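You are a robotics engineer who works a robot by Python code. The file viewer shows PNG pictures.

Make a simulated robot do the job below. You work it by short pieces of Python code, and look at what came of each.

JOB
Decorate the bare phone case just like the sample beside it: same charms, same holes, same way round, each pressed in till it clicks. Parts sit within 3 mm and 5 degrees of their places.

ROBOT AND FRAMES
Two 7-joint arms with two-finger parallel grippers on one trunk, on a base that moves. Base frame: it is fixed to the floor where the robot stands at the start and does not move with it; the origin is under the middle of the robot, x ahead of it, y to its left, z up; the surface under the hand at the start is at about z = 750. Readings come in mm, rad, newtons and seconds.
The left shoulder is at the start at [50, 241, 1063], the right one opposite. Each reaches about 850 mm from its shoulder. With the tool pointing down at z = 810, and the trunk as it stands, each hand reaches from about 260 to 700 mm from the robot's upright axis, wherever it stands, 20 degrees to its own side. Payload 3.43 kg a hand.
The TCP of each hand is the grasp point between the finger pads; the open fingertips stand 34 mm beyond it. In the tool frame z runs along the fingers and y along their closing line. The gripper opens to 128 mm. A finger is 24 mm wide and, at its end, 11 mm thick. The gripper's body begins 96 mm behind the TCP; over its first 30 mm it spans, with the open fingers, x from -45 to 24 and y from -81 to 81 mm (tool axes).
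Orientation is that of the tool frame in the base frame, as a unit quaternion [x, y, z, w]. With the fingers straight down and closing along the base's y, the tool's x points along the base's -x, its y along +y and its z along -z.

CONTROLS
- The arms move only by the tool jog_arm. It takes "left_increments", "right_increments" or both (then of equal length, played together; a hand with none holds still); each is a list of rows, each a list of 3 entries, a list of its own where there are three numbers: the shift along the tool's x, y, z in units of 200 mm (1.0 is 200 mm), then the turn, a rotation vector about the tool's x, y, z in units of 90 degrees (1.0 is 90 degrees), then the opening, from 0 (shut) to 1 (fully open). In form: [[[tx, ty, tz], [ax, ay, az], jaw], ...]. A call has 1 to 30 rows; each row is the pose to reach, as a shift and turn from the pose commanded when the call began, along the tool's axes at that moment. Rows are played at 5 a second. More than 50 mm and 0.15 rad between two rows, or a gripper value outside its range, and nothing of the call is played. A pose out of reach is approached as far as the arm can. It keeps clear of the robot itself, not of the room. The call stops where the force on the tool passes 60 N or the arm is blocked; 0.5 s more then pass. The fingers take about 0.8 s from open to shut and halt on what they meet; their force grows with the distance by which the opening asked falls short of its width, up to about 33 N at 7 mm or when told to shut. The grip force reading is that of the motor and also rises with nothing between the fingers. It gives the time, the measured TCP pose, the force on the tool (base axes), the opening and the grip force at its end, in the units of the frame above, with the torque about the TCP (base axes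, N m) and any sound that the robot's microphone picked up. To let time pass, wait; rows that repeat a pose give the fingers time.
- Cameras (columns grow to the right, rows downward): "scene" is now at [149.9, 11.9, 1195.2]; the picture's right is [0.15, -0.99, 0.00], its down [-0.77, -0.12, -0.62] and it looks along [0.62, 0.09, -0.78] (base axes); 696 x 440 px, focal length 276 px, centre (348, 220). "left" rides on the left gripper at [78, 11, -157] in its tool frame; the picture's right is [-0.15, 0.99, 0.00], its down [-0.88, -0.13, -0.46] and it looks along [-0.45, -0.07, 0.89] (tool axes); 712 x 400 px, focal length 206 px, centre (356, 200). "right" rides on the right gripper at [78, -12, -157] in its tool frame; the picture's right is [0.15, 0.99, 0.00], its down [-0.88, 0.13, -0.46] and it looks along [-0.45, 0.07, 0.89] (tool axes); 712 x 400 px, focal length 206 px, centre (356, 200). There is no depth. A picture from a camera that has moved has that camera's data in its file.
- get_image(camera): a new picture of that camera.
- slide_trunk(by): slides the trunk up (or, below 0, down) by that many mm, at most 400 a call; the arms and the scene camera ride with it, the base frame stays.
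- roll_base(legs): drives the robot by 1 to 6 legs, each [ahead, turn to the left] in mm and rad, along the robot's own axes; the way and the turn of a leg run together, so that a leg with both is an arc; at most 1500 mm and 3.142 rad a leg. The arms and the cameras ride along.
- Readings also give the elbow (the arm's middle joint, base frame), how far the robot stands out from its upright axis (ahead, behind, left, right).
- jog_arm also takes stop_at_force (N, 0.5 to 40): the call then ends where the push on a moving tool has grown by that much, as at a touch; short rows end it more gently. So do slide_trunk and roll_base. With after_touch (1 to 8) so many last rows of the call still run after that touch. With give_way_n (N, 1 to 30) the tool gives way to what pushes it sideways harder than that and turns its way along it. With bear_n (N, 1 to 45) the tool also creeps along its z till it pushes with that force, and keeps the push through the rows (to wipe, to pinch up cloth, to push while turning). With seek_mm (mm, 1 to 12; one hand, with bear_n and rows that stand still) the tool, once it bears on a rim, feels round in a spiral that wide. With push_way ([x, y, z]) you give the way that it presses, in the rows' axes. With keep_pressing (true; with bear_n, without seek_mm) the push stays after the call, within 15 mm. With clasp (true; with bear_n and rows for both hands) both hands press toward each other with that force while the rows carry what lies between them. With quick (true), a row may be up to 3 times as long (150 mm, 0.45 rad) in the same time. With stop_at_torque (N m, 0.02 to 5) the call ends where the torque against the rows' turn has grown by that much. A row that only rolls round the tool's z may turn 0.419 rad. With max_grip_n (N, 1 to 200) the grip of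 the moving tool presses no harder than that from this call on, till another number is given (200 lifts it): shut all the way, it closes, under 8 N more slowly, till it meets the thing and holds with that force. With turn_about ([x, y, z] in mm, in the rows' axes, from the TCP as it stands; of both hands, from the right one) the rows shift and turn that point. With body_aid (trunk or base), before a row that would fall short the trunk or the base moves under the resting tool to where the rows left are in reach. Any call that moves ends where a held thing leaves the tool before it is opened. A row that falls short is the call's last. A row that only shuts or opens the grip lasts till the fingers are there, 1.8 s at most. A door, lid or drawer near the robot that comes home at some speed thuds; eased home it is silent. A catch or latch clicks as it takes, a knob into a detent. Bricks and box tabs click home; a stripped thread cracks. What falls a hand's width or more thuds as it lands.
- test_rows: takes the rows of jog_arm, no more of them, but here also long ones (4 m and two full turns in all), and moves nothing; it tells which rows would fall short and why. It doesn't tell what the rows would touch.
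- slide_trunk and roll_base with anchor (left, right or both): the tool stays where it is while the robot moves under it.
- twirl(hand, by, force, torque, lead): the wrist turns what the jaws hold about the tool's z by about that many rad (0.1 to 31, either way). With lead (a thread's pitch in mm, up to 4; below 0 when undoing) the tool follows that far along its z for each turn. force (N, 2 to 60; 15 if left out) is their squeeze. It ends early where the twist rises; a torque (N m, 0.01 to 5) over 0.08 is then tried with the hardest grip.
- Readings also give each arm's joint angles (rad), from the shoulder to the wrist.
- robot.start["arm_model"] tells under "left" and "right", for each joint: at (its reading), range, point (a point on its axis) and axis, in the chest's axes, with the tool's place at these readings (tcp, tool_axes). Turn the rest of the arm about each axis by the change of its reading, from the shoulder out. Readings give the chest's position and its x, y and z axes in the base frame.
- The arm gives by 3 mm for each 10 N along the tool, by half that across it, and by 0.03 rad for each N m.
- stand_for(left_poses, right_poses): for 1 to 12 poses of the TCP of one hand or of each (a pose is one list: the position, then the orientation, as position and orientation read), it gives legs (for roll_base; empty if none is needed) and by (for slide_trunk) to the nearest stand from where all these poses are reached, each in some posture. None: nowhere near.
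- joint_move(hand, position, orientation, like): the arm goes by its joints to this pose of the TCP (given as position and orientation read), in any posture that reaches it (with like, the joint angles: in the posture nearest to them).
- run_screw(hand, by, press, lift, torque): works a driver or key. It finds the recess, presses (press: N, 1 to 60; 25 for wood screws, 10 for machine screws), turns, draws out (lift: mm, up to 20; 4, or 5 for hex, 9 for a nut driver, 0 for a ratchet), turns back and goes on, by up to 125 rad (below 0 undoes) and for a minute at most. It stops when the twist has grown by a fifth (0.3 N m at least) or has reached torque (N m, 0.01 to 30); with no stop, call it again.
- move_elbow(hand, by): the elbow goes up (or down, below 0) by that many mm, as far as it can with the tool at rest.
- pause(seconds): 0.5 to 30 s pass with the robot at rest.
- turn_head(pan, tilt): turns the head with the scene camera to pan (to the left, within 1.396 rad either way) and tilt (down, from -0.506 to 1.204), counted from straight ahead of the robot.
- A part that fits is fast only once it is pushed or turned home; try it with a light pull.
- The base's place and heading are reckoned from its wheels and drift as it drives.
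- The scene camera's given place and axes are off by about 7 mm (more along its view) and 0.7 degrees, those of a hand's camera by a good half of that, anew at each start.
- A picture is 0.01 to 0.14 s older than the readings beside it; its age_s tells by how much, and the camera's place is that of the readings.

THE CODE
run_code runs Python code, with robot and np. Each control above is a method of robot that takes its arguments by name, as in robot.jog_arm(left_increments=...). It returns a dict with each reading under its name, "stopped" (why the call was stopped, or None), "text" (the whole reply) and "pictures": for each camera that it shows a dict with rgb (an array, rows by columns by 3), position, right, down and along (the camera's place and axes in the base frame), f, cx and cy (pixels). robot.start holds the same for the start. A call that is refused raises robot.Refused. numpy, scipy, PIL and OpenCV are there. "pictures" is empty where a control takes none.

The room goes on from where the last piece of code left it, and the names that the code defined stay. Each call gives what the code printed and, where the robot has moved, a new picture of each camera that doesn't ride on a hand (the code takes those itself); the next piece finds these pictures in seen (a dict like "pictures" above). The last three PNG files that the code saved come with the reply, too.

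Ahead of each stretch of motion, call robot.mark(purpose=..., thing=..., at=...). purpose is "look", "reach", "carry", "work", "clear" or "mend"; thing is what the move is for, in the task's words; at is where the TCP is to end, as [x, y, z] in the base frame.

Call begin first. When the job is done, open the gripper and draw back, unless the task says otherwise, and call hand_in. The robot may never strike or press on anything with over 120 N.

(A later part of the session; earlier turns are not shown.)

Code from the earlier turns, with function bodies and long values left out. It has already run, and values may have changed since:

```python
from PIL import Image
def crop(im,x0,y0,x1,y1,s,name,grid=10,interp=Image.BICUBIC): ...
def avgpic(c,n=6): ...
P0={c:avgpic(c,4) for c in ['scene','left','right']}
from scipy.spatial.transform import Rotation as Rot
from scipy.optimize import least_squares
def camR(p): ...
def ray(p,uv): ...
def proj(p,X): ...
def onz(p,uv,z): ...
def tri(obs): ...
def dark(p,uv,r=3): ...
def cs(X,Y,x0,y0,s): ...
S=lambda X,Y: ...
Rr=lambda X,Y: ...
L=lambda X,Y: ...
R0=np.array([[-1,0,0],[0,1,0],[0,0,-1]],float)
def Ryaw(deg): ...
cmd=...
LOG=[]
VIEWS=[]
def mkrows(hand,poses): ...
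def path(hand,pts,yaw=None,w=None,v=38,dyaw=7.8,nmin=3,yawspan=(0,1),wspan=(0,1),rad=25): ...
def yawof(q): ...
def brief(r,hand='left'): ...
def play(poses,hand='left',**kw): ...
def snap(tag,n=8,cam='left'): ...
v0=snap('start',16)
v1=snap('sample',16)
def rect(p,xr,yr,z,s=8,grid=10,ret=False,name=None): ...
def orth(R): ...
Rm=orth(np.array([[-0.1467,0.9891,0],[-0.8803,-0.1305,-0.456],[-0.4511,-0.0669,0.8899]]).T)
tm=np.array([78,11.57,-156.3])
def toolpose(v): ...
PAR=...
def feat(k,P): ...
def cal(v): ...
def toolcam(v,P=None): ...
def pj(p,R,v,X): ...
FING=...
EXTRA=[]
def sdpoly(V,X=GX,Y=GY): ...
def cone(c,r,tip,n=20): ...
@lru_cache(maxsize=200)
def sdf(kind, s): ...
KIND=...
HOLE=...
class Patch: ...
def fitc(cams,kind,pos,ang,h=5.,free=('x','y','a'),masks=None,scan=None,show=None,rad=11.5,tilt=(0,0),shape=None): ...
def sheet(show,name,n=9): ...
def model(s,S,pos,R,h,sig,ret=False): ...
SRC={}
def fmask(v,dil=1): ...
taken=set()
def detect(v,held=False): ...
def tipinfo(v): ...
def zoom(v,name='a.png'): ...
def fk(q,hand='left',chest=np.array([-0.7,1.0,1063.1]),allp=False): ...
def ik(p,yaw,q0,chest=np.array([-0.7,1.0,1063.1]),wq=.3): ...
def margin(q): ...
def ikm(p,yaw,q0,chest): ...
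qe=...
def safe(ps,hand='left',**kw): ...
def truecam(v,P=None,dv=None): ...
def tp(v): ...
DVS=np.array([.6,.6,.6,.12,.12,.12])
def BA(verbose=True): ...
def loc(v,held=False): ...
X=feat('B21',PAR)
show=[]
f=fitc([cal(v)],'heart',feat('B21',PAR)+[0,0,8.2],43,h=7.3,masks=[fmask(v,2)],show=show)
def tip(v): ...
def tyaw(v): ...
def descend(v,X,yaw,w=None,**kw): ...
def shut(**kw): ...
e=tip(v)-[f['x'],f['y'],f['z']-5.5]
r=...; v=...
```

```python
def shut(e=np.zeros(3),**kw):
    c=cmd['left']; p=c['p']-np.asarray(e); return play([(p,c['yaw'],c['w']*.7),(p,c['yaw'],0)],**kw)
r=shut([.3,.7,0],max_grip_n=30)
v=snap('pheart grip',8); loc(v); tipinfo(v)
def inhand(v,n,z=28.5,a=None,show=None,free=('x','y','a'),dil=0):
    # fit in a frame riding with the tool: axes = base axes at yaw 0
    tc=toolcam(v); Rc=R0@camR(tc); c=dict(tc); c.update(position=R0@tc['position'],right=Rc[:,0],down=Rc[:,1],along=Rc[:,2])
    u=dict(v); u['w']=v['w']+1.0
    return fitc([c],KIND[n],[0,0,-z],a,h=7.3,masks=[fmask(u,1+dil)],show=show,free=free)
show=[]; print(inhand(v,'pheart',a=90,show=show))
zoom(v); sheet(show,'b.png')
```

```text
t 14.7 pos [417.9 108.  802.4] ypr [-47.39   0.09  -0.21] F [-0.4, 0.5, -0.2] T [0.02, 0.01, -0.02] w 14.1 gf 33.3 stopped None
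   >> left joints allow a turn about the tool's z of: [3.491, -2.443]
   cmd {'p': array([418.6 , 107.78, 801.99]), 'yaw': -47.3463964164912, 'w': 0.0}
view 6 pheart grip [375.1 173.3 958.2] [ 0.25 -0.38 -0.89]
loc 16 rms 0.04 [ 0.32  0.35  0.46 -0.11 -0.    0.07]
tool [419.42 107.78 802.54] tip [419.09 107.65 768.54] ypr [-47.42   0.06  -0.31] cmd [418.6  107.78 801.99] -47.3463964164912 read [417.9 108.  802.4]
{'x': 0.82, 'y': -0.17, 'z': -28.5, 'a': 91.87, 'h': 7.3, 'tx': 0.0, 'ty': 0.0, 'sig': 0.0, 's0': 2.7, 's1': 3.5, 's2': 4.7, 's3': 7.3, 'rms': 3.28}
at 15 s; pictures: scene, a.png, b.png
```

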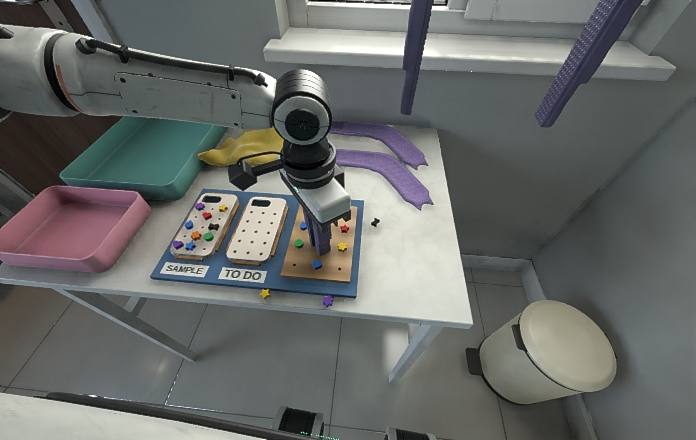

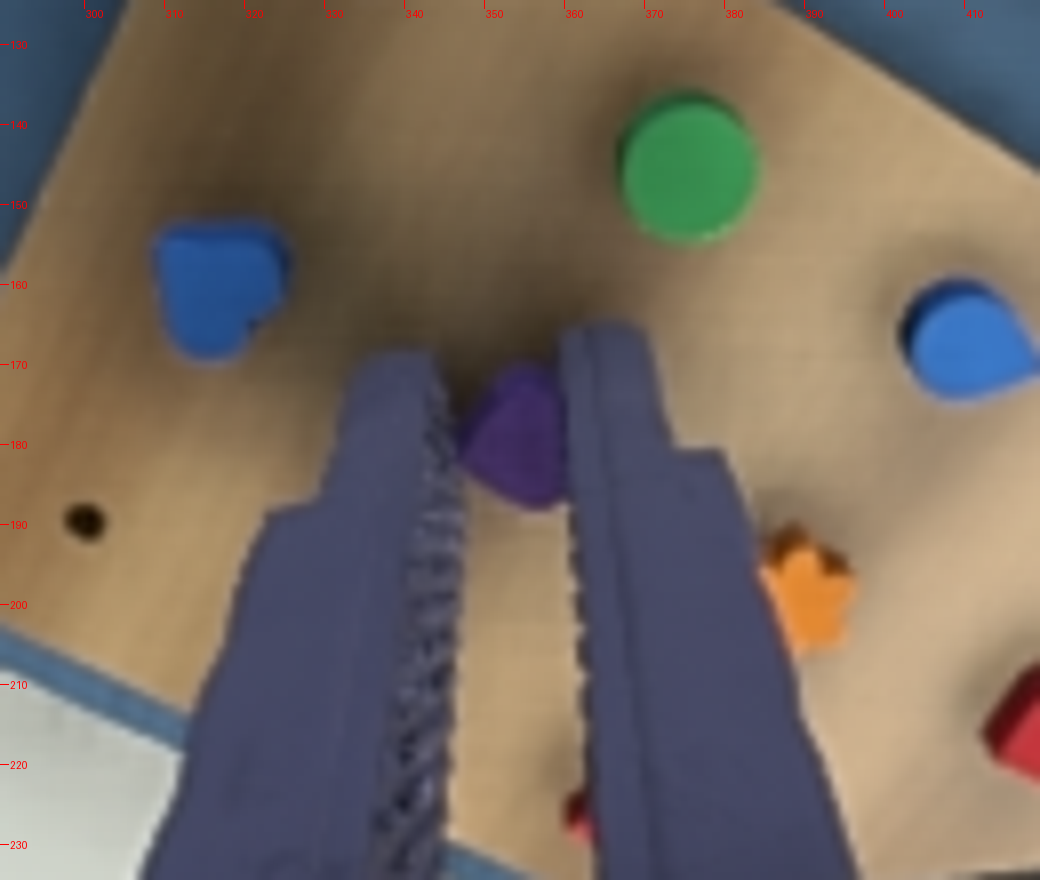

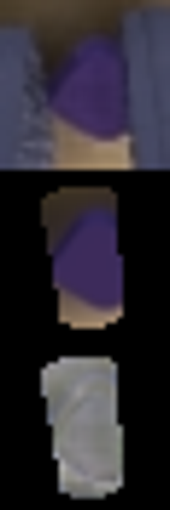

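```python
def carry(n,yaw,off=(0,0),zh=815.5,zc=834,**kw):
    c=cmd['left']; H=feat('T'+HOLE[n],PAR); o=Rot.from_euler('z',yaw,degrees=True).apply([off[0],off[1],0]); g=H-o-np.r_[BIAS[:2],0]
    robot.mark(purpose='carry',thing=NAME[n],at=[float(g[0]),float(g[1]),806.5])
    ps=path('left',[[c['p'][0],c['p'][1],zc+4],[g[0],g[1],zc+4],[g[0],g[1],zh]],yaw=yaw,v=20,yawspan=(.2,.85),rad=16)
    taken.add(n); return safe(ps,**kw)
BIAS=np.array([1.2,-.4,.5])
NAME={'pflow':'purple flower charm','ystar':'yellow star charm','rheart':'red heart charm','drop':'blue drop charm','bow':'black bow charm','oflow':'orange flower charm','green':'green round charm','pheart':'purple heart charm','bstar':'blue star charm'}
r=carry('pheart',3.45-90.5,off=(.9,0))
v=snap('pheart over',12); loc(v,True); BA(); tipinfo(v)
show=[]; g=inhand(v,'pheart',a=90,show=show); print(g)
def pegerr(v,n,g):
    p,R=tp(v); X=p+R@R0.T@[g['x'],g['y'],g['z']-10]; H=feat('T'+HOLE[n],PAR); e=X-H; ea=tyaw(v)+g['a']-PAR['T'][3]
    per={'round':1,'star':72,'flower':60,'bow':180}.get(KIND[n],360); ea=(ea+per/2)%per-per/2
    print('peg err',e[:2],'to seat',e[2]+2,'ang err',ea); return e,ea
e,ea=pegerr(v,'pheart',g)
zoom(v); sheet(show,'b.png'); rect(cal(v),(355,500),(190,390),778,s=7,name='c.png')
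```

```text
t 17.7 pos [382.6 256.2 815.9] ypr [-87.     0.01   0.32] F [-0.7, 0.3, -0.9] T [0.04, 0.02, 0.0] w 14.1 gf 33.0 stopped None
   >> left joints allow a turn about the tool's z of: [2.443, -3.491]
   cmd {'p': array([381.78, 257.32, 815.5 ]), 'yaw': -87.05, 'w': 0.0}
view 7 pheart over [388.9 334.9 972.4] [-0.04 -0.45 -0.89]
loc 14 rms 0.06 [ 0.99 -0.74  0.13  0.05 -0.01  0.1 ]
Lr [-0.34 -0.08 -0.03] +- [0.06 0.07 0.1 ]
Lt [-2.53  0.71 -5.61] +- [0.51 0.38 0.84]
T [431.27 235.15 769.78   3.53] +- [0.45 0.42 0.89 0.11]
B [441.09 108.47 765.77  -0.01] +- [0.46 0.43 0.89 0.03]
fin [ 0.38 -0.04 11.71  0.51] +- [0.43 0.27 0.14 0.21]
   start 24 0.06 [ 0.14 -0.19  0.03  0.01  0.01 -0.04]
   sample 20 0.04 [ 0.53 -0.62  0.38  0.07 -0.04 -0.03]
   pheart hover 19 0.05 [ 0.45  0.99 -0.45  0.06 -0.01  0.07]
   after flip 20 0.04 [-0.29  0.   -0.35  0.01  0.05 -0.03]
   pheart hover 17 0.06 [-1.11 -0.19 -0.01 -0.03  0.05 -0.  ]
   pheart down 16 0.04 [-1.22  0.57  0.31 -0.01 -0.   -0.03]
   pheart grip 16 0.04 [ 0.29  0.27  0.27 -0.1  -0.    0.06]
   pheart over 14 0.06 [ 0.68 -0.72  0.03  0.04  0.    0.08]
tool [381.81 256.52 815.72] tip [381.71 257.11 781.73] ypr [-87.     0.07   0.35] cmd [381.78 257.32 815.5 ] -87.05 read [382.6 256.2 815.9]
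{'x': 0.54, 'y': -0.01, 'z': -28.5, 'a': 89.86, 'h': 7.3, 'tx': 0.0, 'ty': 0.0, 'sig': 0.0, 's0': 2.7, 's1': 3.5, 's2': 4.7, 's3': 7.3, 'rms': 4.36}
peg err [-1.08  0.  ] to seat 9.444653619206406 ang err -0.6729482738408592
at 18 s; pictures: scene, a.png, b.png, c.png
```

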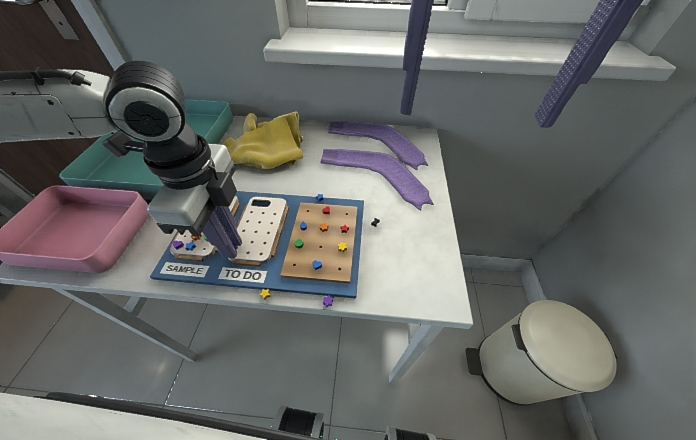

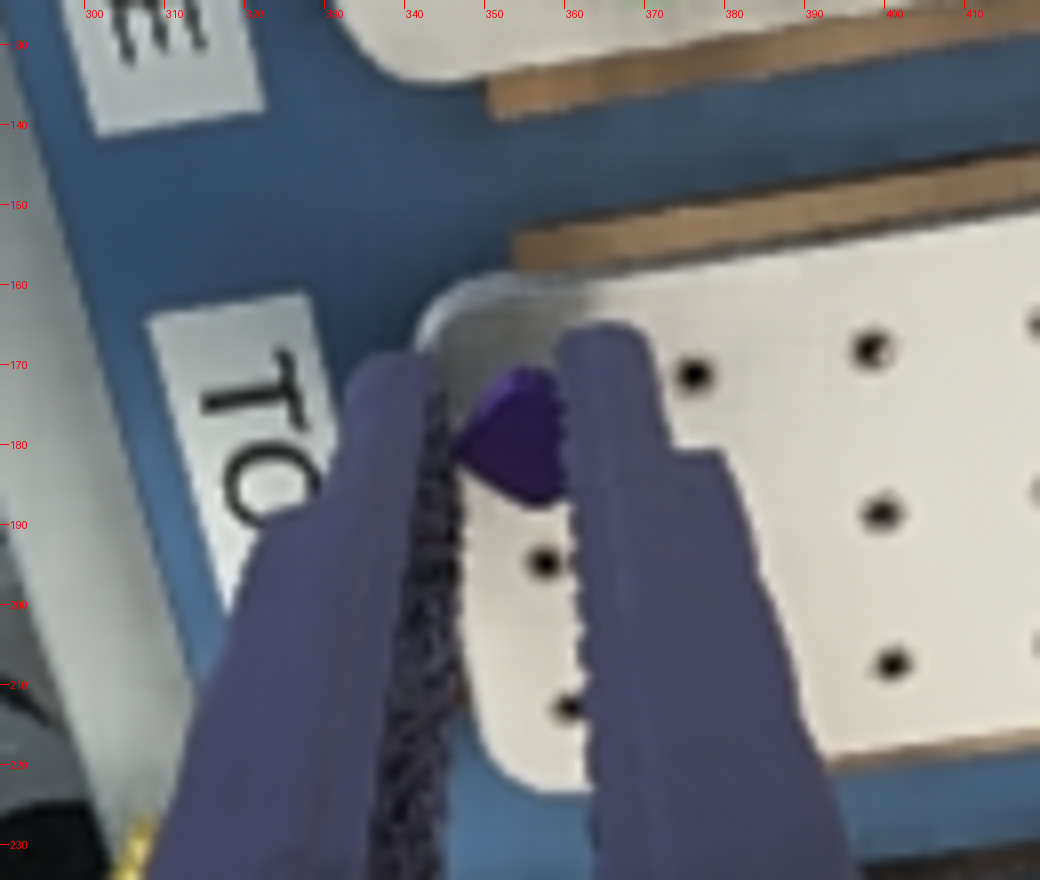

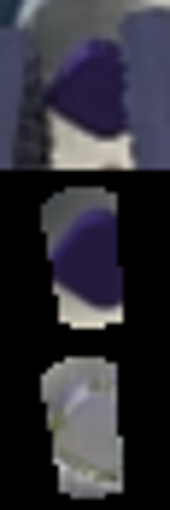

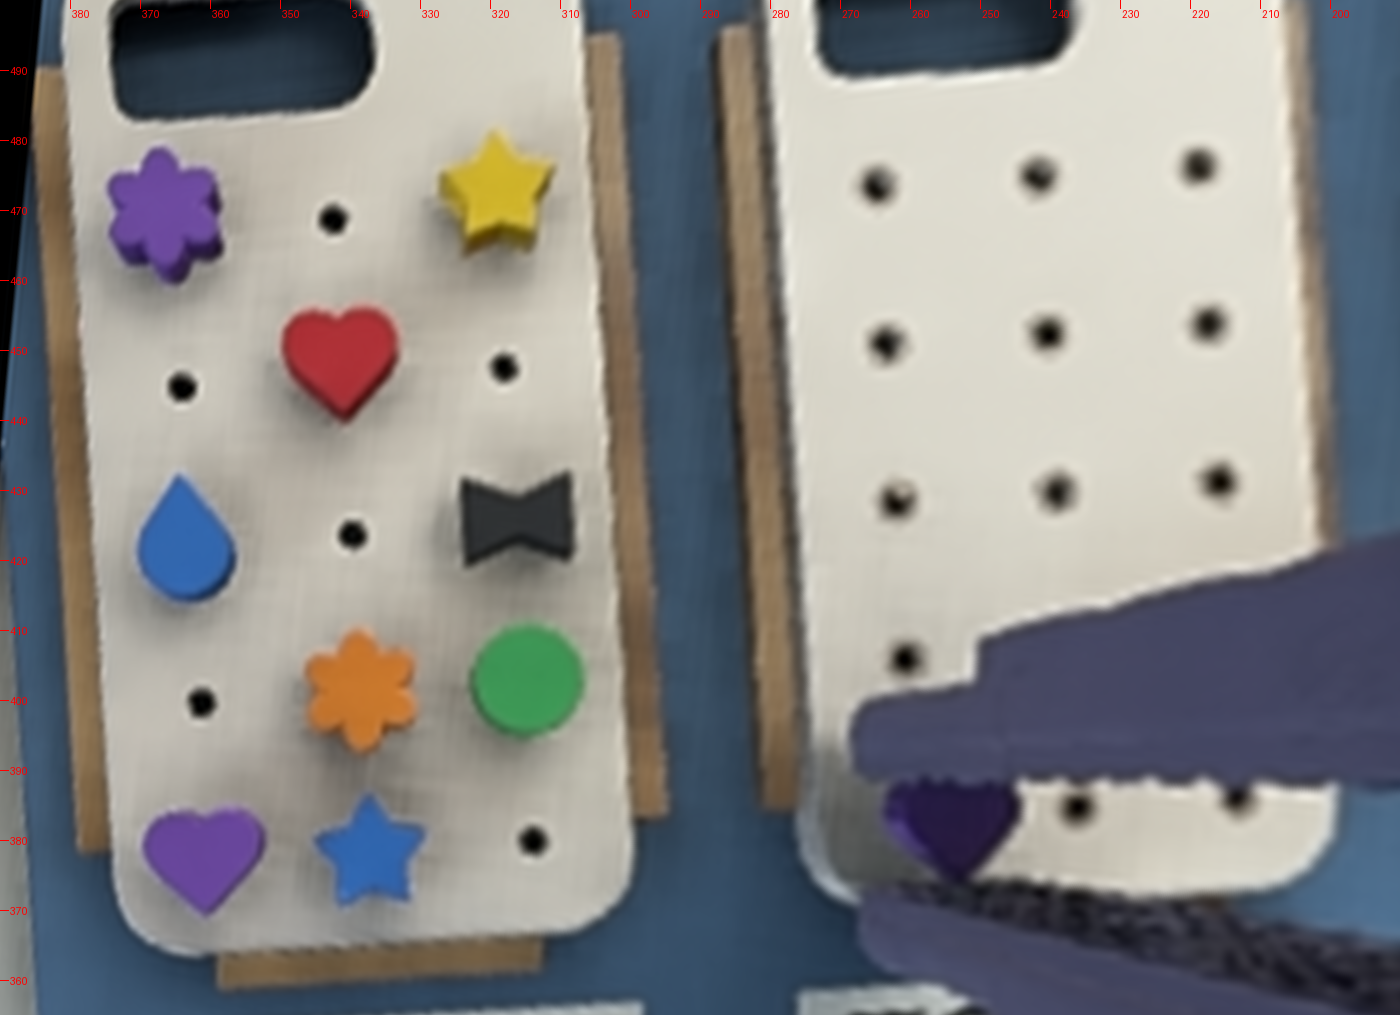

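```python
vS=v
for n,hk in HOLE.items():
    c=feat('S'+hk,PAR)+[0,0,8]
    print(n,fitc([cal(vS)]+([cal(v1)] if n!='ystar' else [cal(VIEWS[2])]),KIND[n],c,3.4,h=7.3,free=('z','a','h','shape')))
c=cmd['left']; d=np.array([0.9,0.1,-9.9])
r=safe(path('left',[c['p']+[d[0],d[1],-3],c['p']+d],yaw=c['yaw']+.4,v=2.2,yawspan=(0,.5),rad=2),stop_at_force=4)
v=snap('pheart touch',8); loc(v,True); tipinfo(v); g2=inhand(v,'pheart',a=90); print(g2); pegerr(v,'pheart',g2); zoom(v)
```

```text
pflow {'x': 470.29, 'y': 366.77, 'z': 778.21, 'a': 3.58, 'h': 7.55, 'tx': 0.0, 'ty': 0.0, 'sig': 0.0, 's0': 6.1, 's1': 2.4, 'rms': 3.9}
ystar {'x': 473.26, 'y': 318.85, 'z': 778.09, 'a': 3.7, 'h': 7.76, 'tx': 0.0, 'ty': 0.0, 'sig': 0.0, 's0': 8.61, 's1': 5.15, 'rms': 6.13}
rheart {'x': 448.31, 'y': 341.36, 'z': 778.01, 'a': 3.45, 'h': 6.83, 'tx': 0.0, 'ty': 0.0, 'sig': 0.0, 's0': 2.78, 's1': 3.48, 's2': 4.75, 's3': 7.42, 'rms': 3.85}
drop {'x': 423.36, 'y': 363.87, 'z': 777.96, 'a': 3.36, 'h': 6.21, 'tx': 0.0, 'ty': 0.0, 'sig': 0.0, 's0': -2.01, 's1': 6.63, 's2': 9.14, 'rms': 3.18}
bow {'x': 426.33, 'y': 315.95, 'z': 777.83, 'a': 3.24, 'h': 7.9, 'tx': 0.0, 'ty': 0.0, 'sig': 0.0, 's0': 5.94, 's1': 7.77, 's2': 2.8, 'rms': 5.38}
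oflow {'x': 401.39, 'y': 338.45, 'z': 778.02, 'a': 3.59, 'h': 7.77, 'tx': 0.0, 'ty': 0.0, 'sig': 0.0, 's0': 6.19, 's1': 2.29, 'rms': 4.11}
green {'x': 402.87, 'y': 314.49, 'z': 778.1, 'a': -21.64, 'h': 6.8, 'tx': 0.0, 'ty': 0.0, 'sig': 0.0, 's0': 7.79, 'rms': 3.27}
pheart {'x': 376.44, 'y': 360.96, 'z': 778.42, 'a': 3.21, 'h': 6.73, 'tx': 0.0, 'ty': 0.0, 'sig': 0.0, 's0': 2.8, 's1': 3.55, 's2': 4.83, 's3': 7.48, 'rms': 2.98}
bstar {'x': 377.92, 'y': 337.0, 'z': 779.03, 'a': 3.68, 'h': 7.54, 'tx': 0.0, 'ty': 0.0, 'sig': 0.0, 's0': 8.63, 's1': 5.17, 'rms': 3.25}
t 19.3 pos [381.  257.4 806.8] ypr [-86.6    0.08  -0.08] F [0.0, 1.1, 2.8] T [0.03, 0.03, -0.06] w 14.1 gf 33.4 stopped None
   >> left joints allow a turn about the tool's z of: [2.443, -3.491]
   cmd {'p': array([382.68, 257.42, 805.6 ]), 'yaw': -86.64999999999999, 'w': 0.0}
view 8 pheart touch [389.1 334.8 963.6] [-0.04 -0.45 -0.89]
loc 13 rms 0.07 [ 0.67  0.32 -0.41 -0.01  0.03 -0.04]
tool [382.75 256.83 806.77] tip [382.62 257.26 772.77] ypr [-86.58   0.1    0.09] cmd [382.68 257.42 805.6 ] -86.64999999999999 read [381.  257.4 806.8]
{'x': 0.54, 'y': -0.02, 'z': -28.5, 'a': 89.89, 'h': 7.3, 'tx': 0.0, 'ty': 0.0, 'sig': 0.0, 's0': 2.7, 's1': 3.5, 's2': 4.7, 's3': 7.3, 'rms': 3.93}
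peg err [-0.17  0.14] to seat 0.49113357546730185 ang err -0.21958342016557708
at 19 s; pictures: scene, a.png
```

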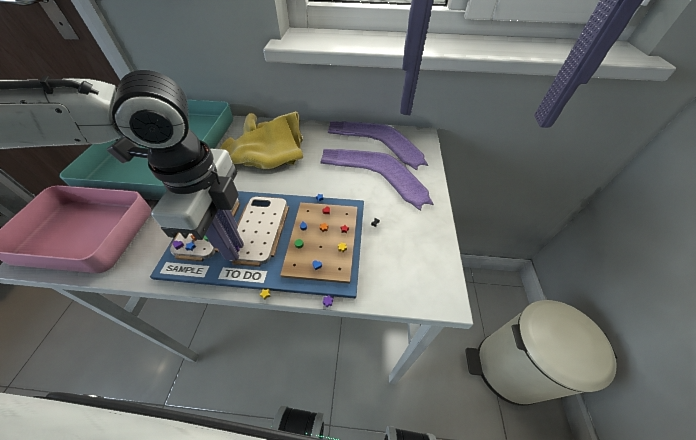

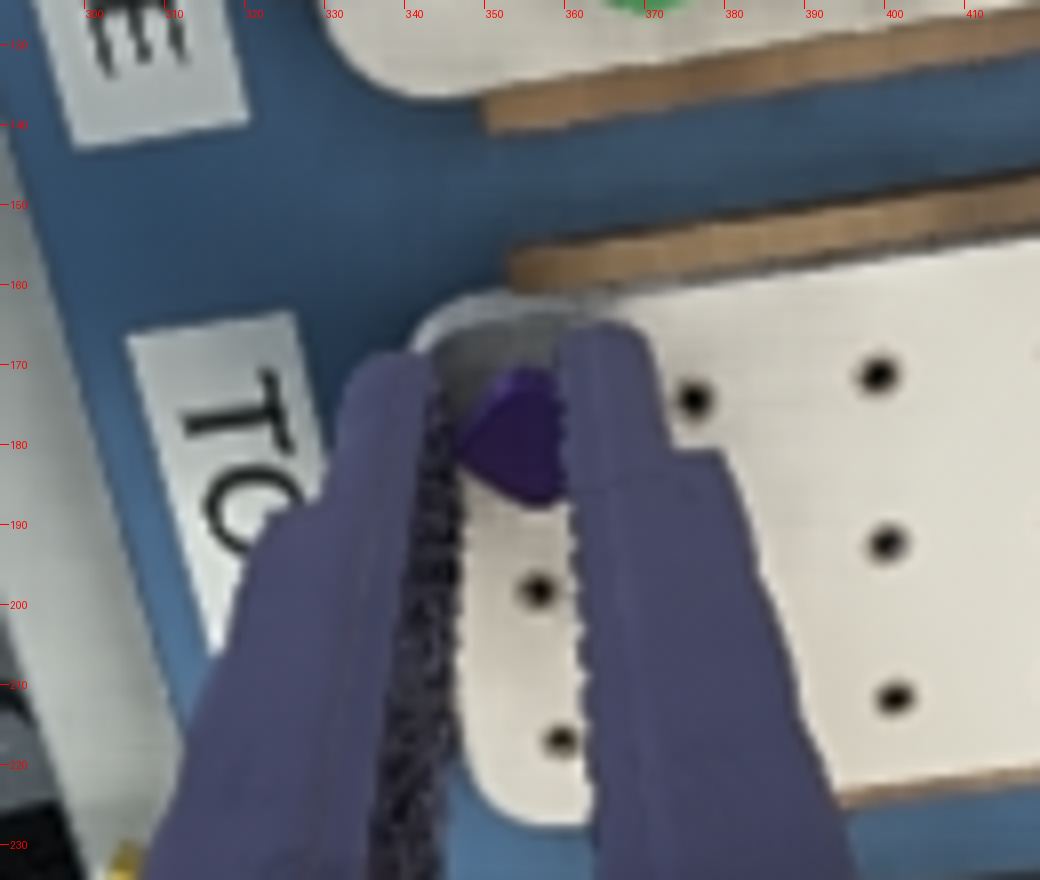

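```python
SH={'round':[7.78],'star':[8.62,5.16],'flower':[6.15,2.35],'drop':[-2.0,6.63,9.1],'heart':[2.78,3.5,4.77,7.43],'bow':[5.94,7.77,2.8]}
c=cmd['left']
robot.mark(purpose='work',thing=NAME['pheart'],at=[382.7,257.2,806])
r=play([(c['p']-[0,0,z],c['yaw'],0) for z in (1,2,3,4,5)],stop_at_force=25); print(r['text'])
v=snap('pheart press',8); loc(v,True); v['skip']=True; tipinfo(v); g2=inhand(v,'pheart',a=90); print(g2); pegerr(v,'pheart',g2); zoom(v)
```

```text
t 20.5 pos [381.  257.4 806.3] ypr [-86.6   0.   -0. ] F [-4.0, 1.4, 12.5] T [-0.03, 0.05, 0.01] w 14.1 gf 33.1 stopped None
   >> left joints allow a turn about the tool's z of: [2.443, -3.491]
   cmd {'p': array([382.68, 257.42, 800.6 ]), 'yaw': -86.64999999999999, 'w': 0.0}
t: 20.5
left_position: [381.0, 257.4, 806.3]
left_orientation: [0.686, 0.728, 0.0, 0.0]
left_contact_force: [-4.0, 1.4, 12.5]
left_torque: [-0.03, 0.05, 0.01]
left_gripper_width: 14.1
left_gripper_force: 33.1
left_joint angles: [1.766, 1.061, -1.873, 2.117, 1.587, -1.412, -0.473]
left_elbow: [214.8, 502.0, 1091.0]
right_position: [434.8, -71.2, 1072.9]
right_orientation: [0.001, 1.0, 0.0, 0.0]
right_contact_force: [0.2, -0.3, -0.1]
right_torque: [0.01, -0.03, -0.01]
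right_gripper_width: 128.3
right_gripper_force: 0.1
right_joint angles: [1.939, 0.316, -1.272, 1.428, -1.251, 2.011, -1.906]
right_elbow: [330.7, -321.7, 1178.2]
left joints allow a turn about the tool's z of: [2.443, -3.491]
trunk travel left (down, up): [-234.0, 167.0]
robot x, y, heading: [-1.5, -1.5, 0.0]
stands out: [479.0, 280.0, 568.0, 388.0]
chest position: [-1.0, 0.2, 1061.9]
chest axes: [[1.0, 0.0001, 0.0012], [-0.0001, 1.0, 0.0004], [-0.0012, -0.0004, 1.0]]
head pan, tilt: [0.148, 0.899]
view 9 pheart press [389.  334.6 963.1] [-0.04 -0.45 -0.89]
loc 13 rms 0.06 [ 0.72  0.36 -0.23 -0.04  0.04 -0.02]
tool [382.78 256.75 806.4 ] tip [382.68 257.18 772.4 ] ypr [-86.58   0.07   0.08] cmd [382.68 257.42 800.6 ] -86.64999999999999 read [381.  257.4 806.3]
{'x': 0.48, 'y': -0.05, 'z': -28.5, 'a': 89.52, 'h': 7.3, 'tx': 0.0, 'ty': 0.0, 'sig': 0.0, 's0': 2.78, 's1': 3.5, 's2': 4.77, 's3': 7.43, 'rms': 3.78}
peg err [-0.15  0.11] to seat 0.12219233379289562 ang err -0.5975500082341227
at 21 s; pictures: scene, a.png
```

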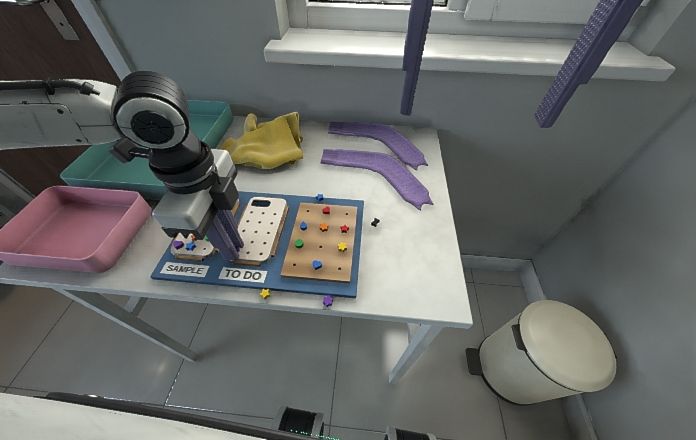

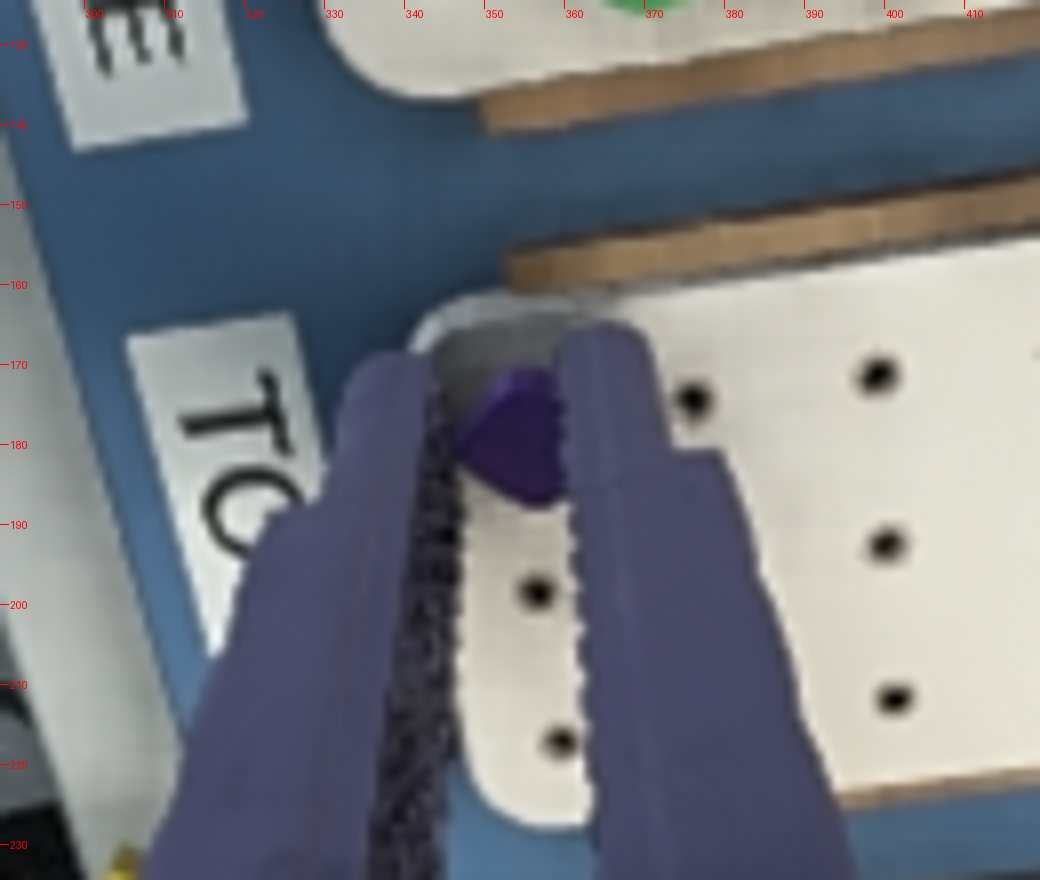

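```python
c=cmd['left']
r=play([(c['p']-[z*.1,0,z],c['yaw'],0) for z in (1,2,3,4,5)],stop_at_force=20)
v=snap('pheart press2',8); loc(v,True); v['skip']=True; tipinfo(v); g2=inhand(v,'pheart',a=90); print(g2); pegerr(v,'pheart',g2); zoom(v)
```

```text
t 21.7 pos [381.  257.3 806.3] ypr [-86.6   -0.08   0.08] F [-3.0, 2.6, 24.1] T [0.02, 0.21, 0.01] w 14.1 gf 32.9 stopped None
   >> left joints allow a turn about the tool's z of: [2.443, -3.316]
   cmd {'p': array([382.18, 257.42, 795.6 ]), 'yaw': -86.64999999999999, 'w': 0.0}
view 10 pheart press2 [389.1 335.7 963. ] [-0.04 -0.45 -0.89]
loc 13 rms 0.07 [ 0.41 -0.39 -0.26 -0.01  0.06  0.02]
tool [382.74 256.84 806.4 ] tip [382.68 257.22 772.4 ] ypr [-86.59   0.     0.01] cmd [382.18 257.42 795.6 ] -86.64999999999999 read [381.  257.3 806.3]
{'x': 0.54, 'y': -0.09, 'z': -28.5, 'a': 90.52, 'h': 7.3, 'tx': 0.0, 'ty': 0.0, 'sig': 0.0, 's0': 2.78, 's1': 3.5, 's2': 4.77, 's3': 7.43, 'rms': 3.61}
peg err [-0.18  0.09] to seat 0.12207572849945336 ang err 0.395915039885665
at 22 s; pictures: scene, a.png
```

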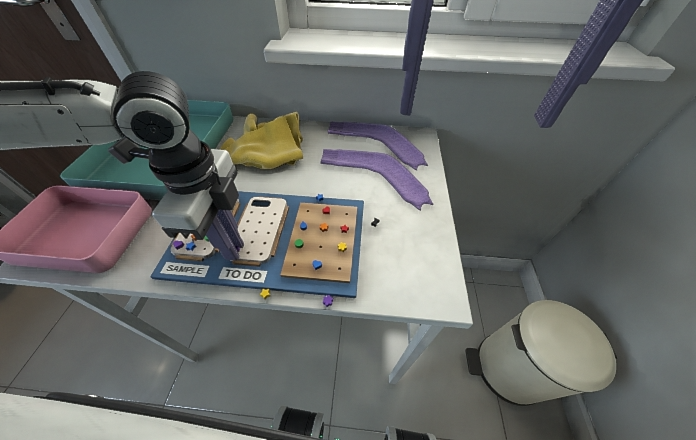

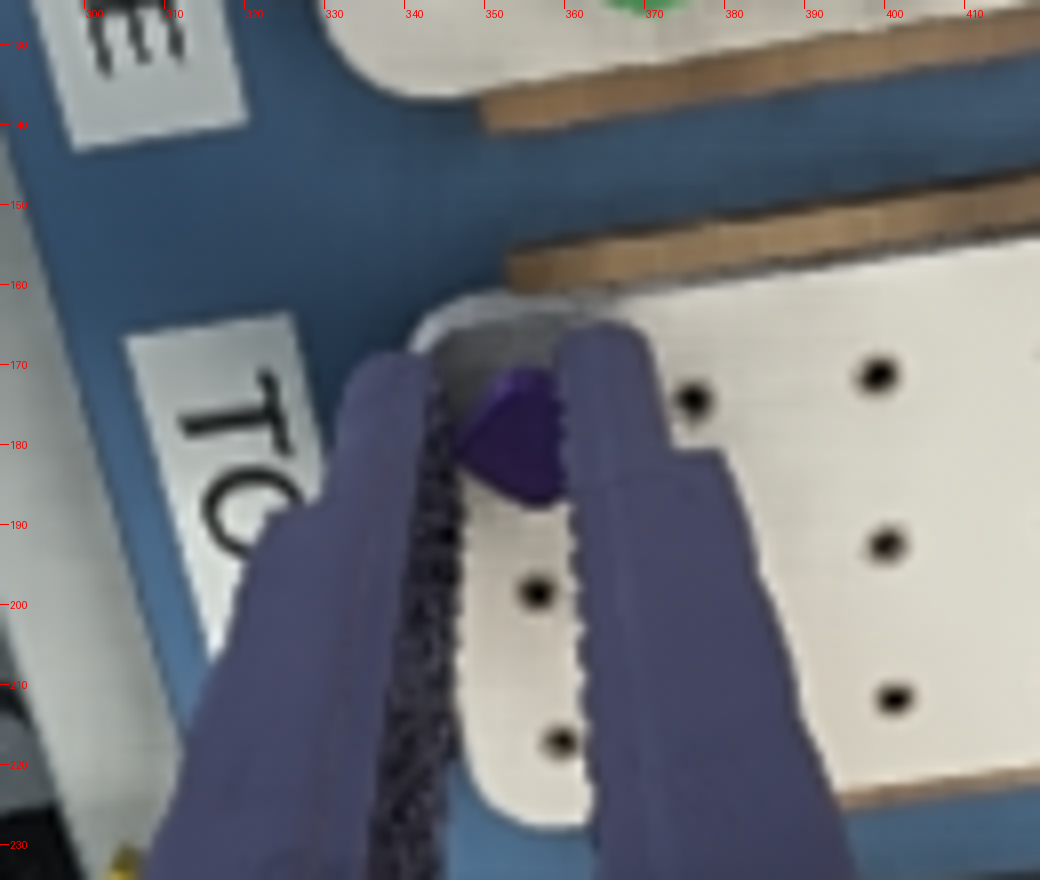

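```python
for r_ in LOG[-5:]:
    print([k for k in r_ if k not in robot.start], r_['t'])
print(LOG[-3]['text']); print(LOG[-1]['text'])
sc=avgpic('scene',4); crop(sc['rgb'],195,225,275,285,14,'a.png')
rc=avgpic('right',8); crop(rc['rgb'],480,110,560,170,14,'b.png')
```

```text
["left joints allow a turn about the tool's z of"] 14.7
["left joints allow a turn about the tool's z of"] 17.7
["left joints allow a turn about the tool's z of"] 19.3
["left joints allow a turn about the tool's z of"] 20.5
["left joints allow a turn about the tool's z of"] 21.7
t: 19.3
left_position: [381.0, 257.4, 806.8]
left_orientation: [0.686, 0.728, -0.001, 0.0]
left_contact_force: [0.0, 1.1, 2.8]
left_torque: [0.03, 0.03, -0.06]
left_gripper_width: 14.1
left_gripper_force: 33.4
left_joint angles: [1.772, 1.063, -1.873, 2.121, 1.588, -1.414, -0.471]
left_elbow: [214.3, 503.8, 1087.6]
right_position: [435.0, -71.5, 1074.2]
right_orientation: [0.001, 1.0, 0.0, 0.0]
right_contact_force: [-0.2, 0.1, -0.7]
right_torque: [0.02, -0.01, 0.03]
right_gripper_width: 128.3
right_gripper_force: 0.1
right_joint angles: [1.939, 0.316, -1.272, 1.426, -1.251, 2.011, -1.906]
right_elbow: [330.7, -321.7, 1178.2]
left joints allow a turn about the tool's z of: [2.443, -3.491]
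trunk travel left (down, up): [-234.0, 167.0]
robot x, y, heading: [-1.5, -1.5, 0.0]
stands out: [479.0, 280.0, 568.0, 388.0]
chest position: [0.4, 0.1, 1061.8]
chest axes: [[1.0, 0.0, 0.0001], [0.0, 1.0, 0.0001], [-0.0001, -0.0001, 1.0]]
head pan, tilt: [0.148, 0.899]
t: 21.7
left_position: [381.0, 257.3, 806.3]
left_orientation: [0.686, 0.728, 0.001, 0.0]
left_contact_force: [-3.0, 2.6, 24.1]
left_torque: [0.02, 0.21, 0.01]
left_gripper_width: 14.1
left_gripper_force: 32.9
left_joint angles: [1.765, 1.061, -1.871, 2.117, 1.585, -1.412, -0.473]
left_elbow: [214.8, 502.0, 1091.0]
right_position: [434.3, -71.4, 1073.2]
right_orientation: [0.001, 1.0, 0.0, 0.0]
right_contact_force: [-0.5, -0.2, 0.0]
right_torque: [0.01, 0.02, -0.01]
right_gripper_width: 128.3
right_gripper_force: 0.0
right_joint angles: [1.939, 0.316, -1.272, 1.428, -1.251, 2.011, -1.906]
right_elbow: [330.7, -321.7, 1178.2]
left joints allow a turn about the tool's z of: [2.443, -3.316]
trunk travel left (down, up): [-234.0, 167.0]
robot x, y, heading: [-1.5, -1.5, 0.0]
stands out: [478.0, 280.0, 568.0, 389.0]
chest position: [-1.4, -0.0, 1062.0]
chest axes: [[1.0, 0.0001, 0.0018], [-0.0001, 1.0, 0.0007], [-0.0018, -0.0007, 1.0]]
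head pan, tilt: [0.148, 0.899]
at 22 s; pictures: a.png, b.png
```

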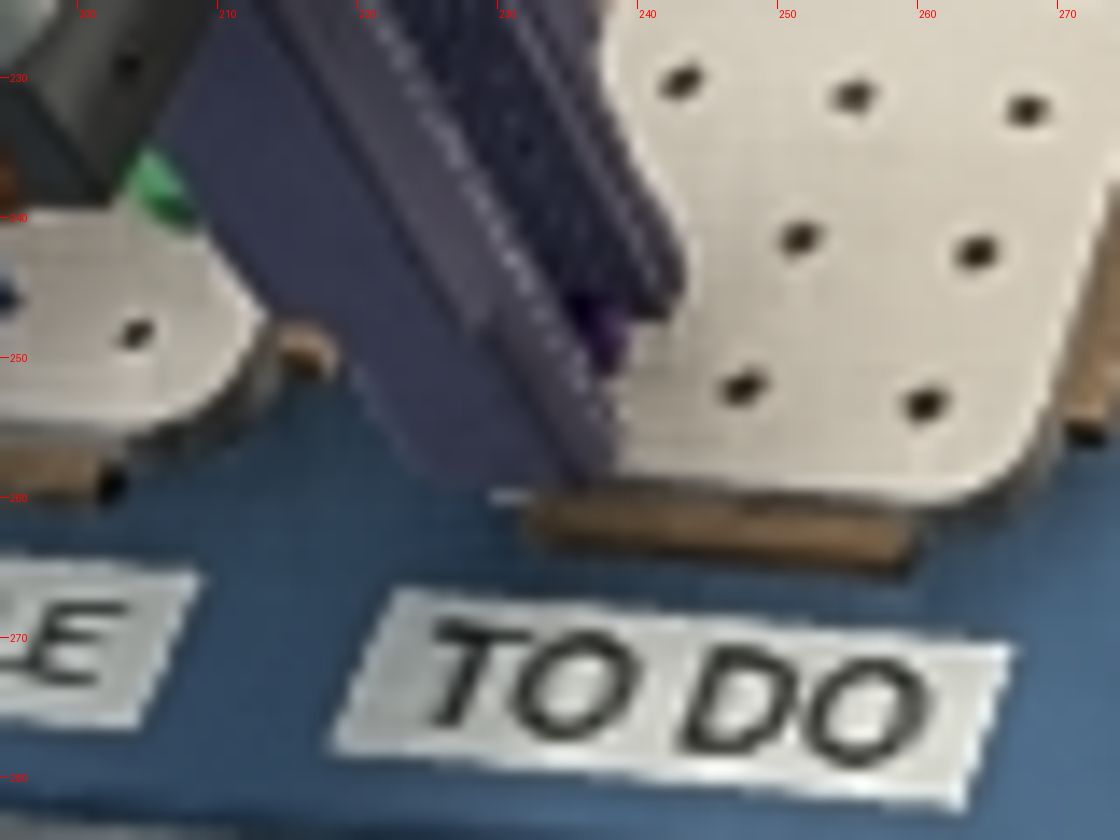

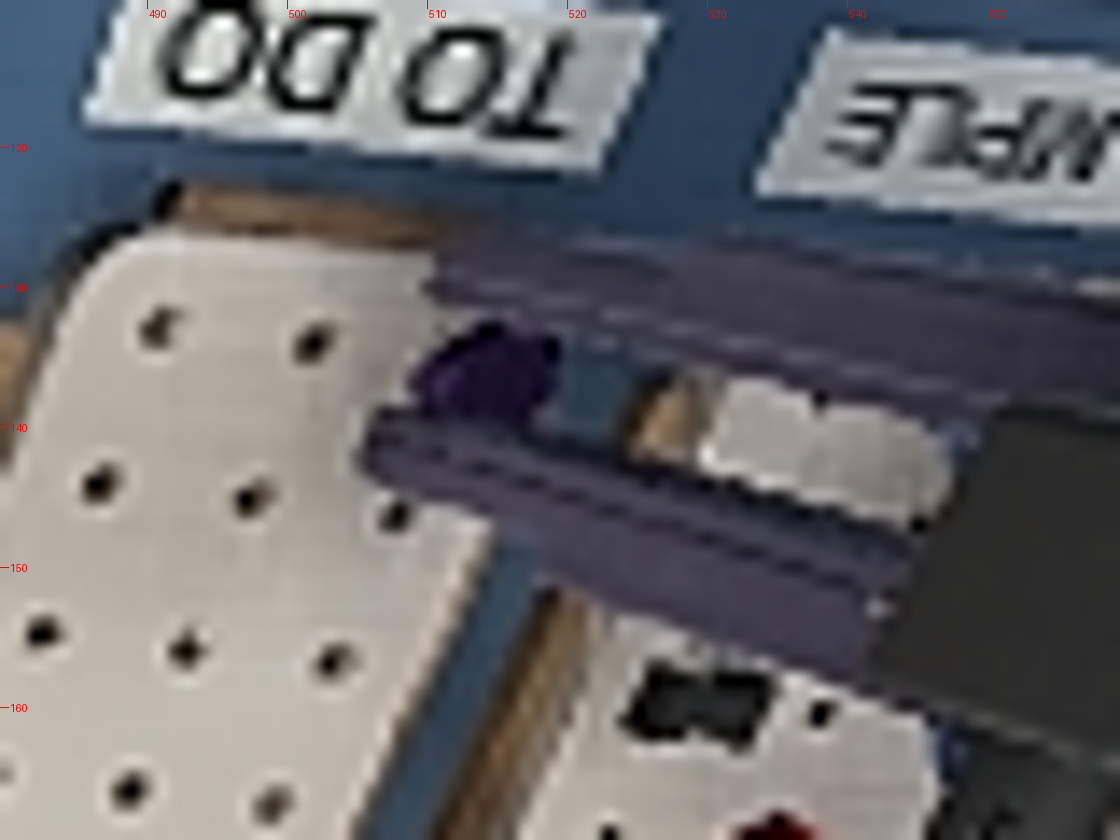

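```python
c=cmd['left']
r=play([([382.5,257.4,z],c['yaw'],0) for z in (799,803,806,807.2,808.2,808.2,808.2)])
v=snap('pheart pull',8); loc(v,True); v['skip']=True; tipinfo(v); g2=inhand(v,'pheart',a=90); print(g2); pegerr(v,'pheart',g2); zoom(v)
c_=cal(v); print({k:np.round(proj(c_,feat(k,PAR))-u,2).tolist() for k,u in v['obs'].items()})
```

```text
t 23.2 pos [383.  257.8 808.5] ypr [-86.6    0.08   0.08] F [0.1, -0.5, 0.0] T [0.01, 0.04, 0.0] w 14.1 gf 32.6 stopped None
   >> left joints allow a turn about the tool's z of: [2.443, -3.491]
   cmd {'p': array([382.5, 257.4, 808.2]), 'yaw': -86.64999999999999, 'w': 0.0}
view 11 pheart pull [390.6 335.8 963.3] [-0.04 -0.45 -0.89]
loc 13 rms 0.1 [-0.31 -0.02  1.24  0.08  0.08 -0.03]
tool [383.32 257.13 808.29] tip [383.2  257.54 774.29] ypr [-86.64   0.09   0.04] cmd [382.5 257.4 808.2] -86.64999999999999 read [383.  257.8 808.5]
{'x': 0.52, 'y': -0.07, 'z': -28.5, 'a': 90.18, 'h': 7.3, 'tx': 0.0, 'ty': 0.0, 'sig': 0.0, 's0': 2.78, 's1': 3.5, 's2': 4.77, 's3': 7.43, 'rms': 3.66}
peg err [0.35 0.43] to seat 2.0182140826732393 ang err 0.009813829138835217
{'T00': [-0.13, -0.05], 'T01': [0.02, -0.1], 'T02': [0.02, -0.09], 'T10': [-0.16, 0.14], 'T11': [-0.03, -0.0], 'T12': [0.04, 0.13], 'T20': [-0.13, 0.3], 'S01': [-0.01, -0.08], 'S10': [-0.03, -0.03], 'S12': [0.14, -0.08], 'S21': [0.05, 0.05], 'S30': [0.02, -0.05], 'S42': [0.15, 0.06]}
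at 23 s; pictures: scene, a.png
```

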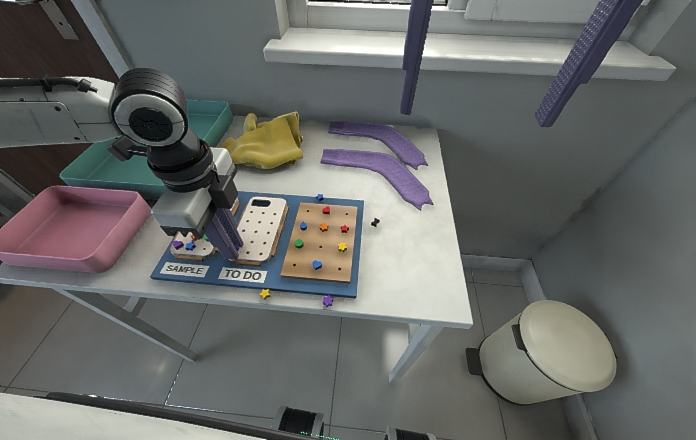

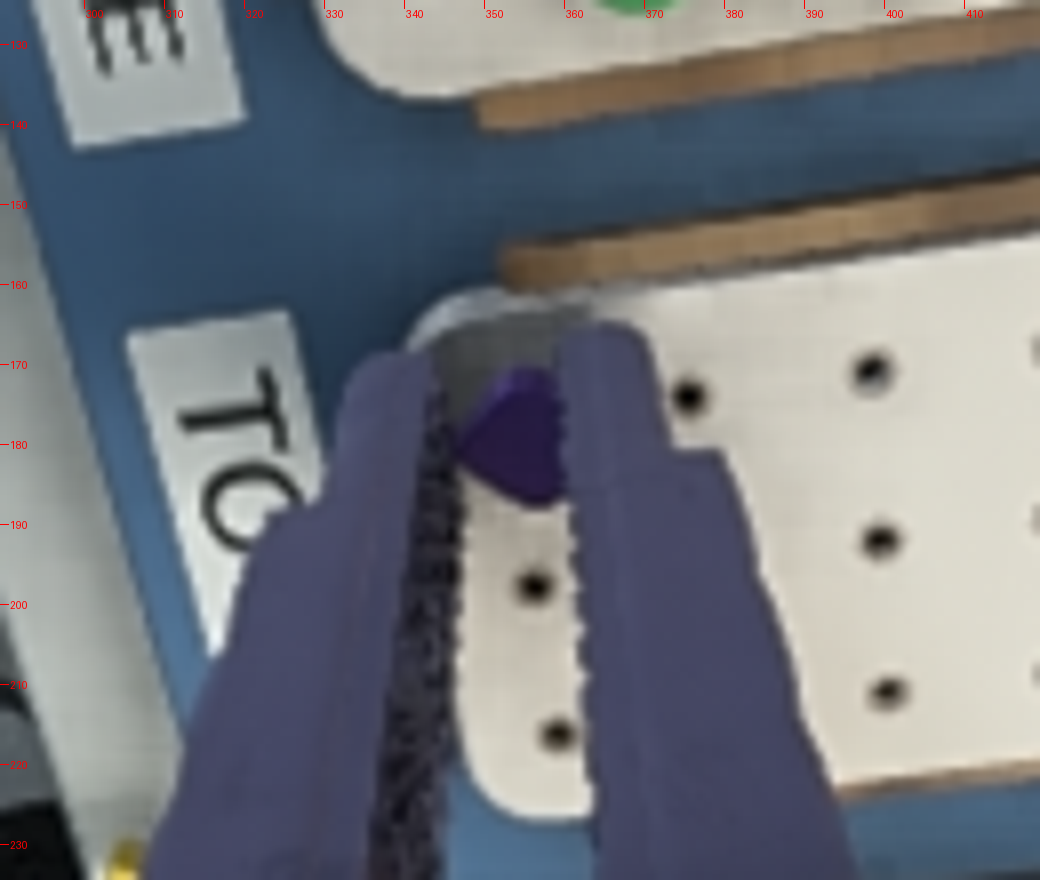

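```python
vs=[P0['scene'],P0['right']]+[u for u in VIEWS if u.get('obs')]
for grp in 'TSB':
    zs=[]
    for k in sorted({k for u in vs for k in u['obs'] if k[0]==grp}):
        ob=[(cal(u),u['obs'][k]) for u in vs[:10] if k in u['obs']]
        if len(ob)>3: zs.append(tri(ob)[0][2])
    print(grp,np.array(zs))
ims=[]
for u in [VIEWS[1],VIEWS[2],VIEWS[3],VIEWS[4],VIEWS[7],VIEWS[11],P0['scene']]:
    c_=cal(u); col=[]
    for n in ['bow','pflow','ystar','bstar']:
        uv=proj(c_,np.array([SRC[n]['x'],SRC[n]['y'],SRC[n]['z']-4])).astype(int)
        if 14<uv[0]<690 and 14<uv[1]<385: a=u['rgb'][uv[1]-14:uv[1]+14,uv[0]-14:uv[0]+14]
        else: a=np.zeros((28,28,3),np.uint8)
        col.append(np.array(Image.fromarray(a).resize((224,224),Image.BICUBIC)))
    ims.append(np.vstack(col))
Image.fromarray(np.hstack(ims)).save('a.png')
Image.fromarray(VIEWS[11]['rgb']).resize((1424,800),Image.BICUBIC).save('b.png')
Image.fromarray(VIEWS[4]['rgb']).resize((1424,800),Image.BICUBIC).save('c.png')
print('table corner',tri([(cal(P0['scene']),np.array([472,324])),(cal(P0['right']),np.array([319.7,68.3])),(cal(v0),np.array([127.5,137.5])),(cal(v1),np.array([9.5,130.5]))]))
print('mat corner',tri([(cal(P0['right']),Rr(1465,297)),(cal(v0),L(1307,88)),(cal(v1),np.array([444,45.2]))]))
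```

```text
T [769.72 769.59 769.7  769.84 769.79 769.83 769.93 769.74 769.69 770.05 769.82 769.86 769.63 769.67 769.74]
S [769.5  769.81 769.76 769.69 769.86 769.82]
B [765.84 765.88 765.79 765.67]
table corner (array([ 326.69, -160.7 ,  746.86]), [array([0.3, 0.3]), array([ 0.2, -0. ]), array([0.1, 0.3]), array([ 0. , -0.2])])
mat corner (array([317.34, 387.93, 756.42]), [array([-0.1,  0. ]), array([-0. ,  0.1]), array([ 0.1, -0.2])])
at 23 s; pictures: a.png, b.png, c.png
```

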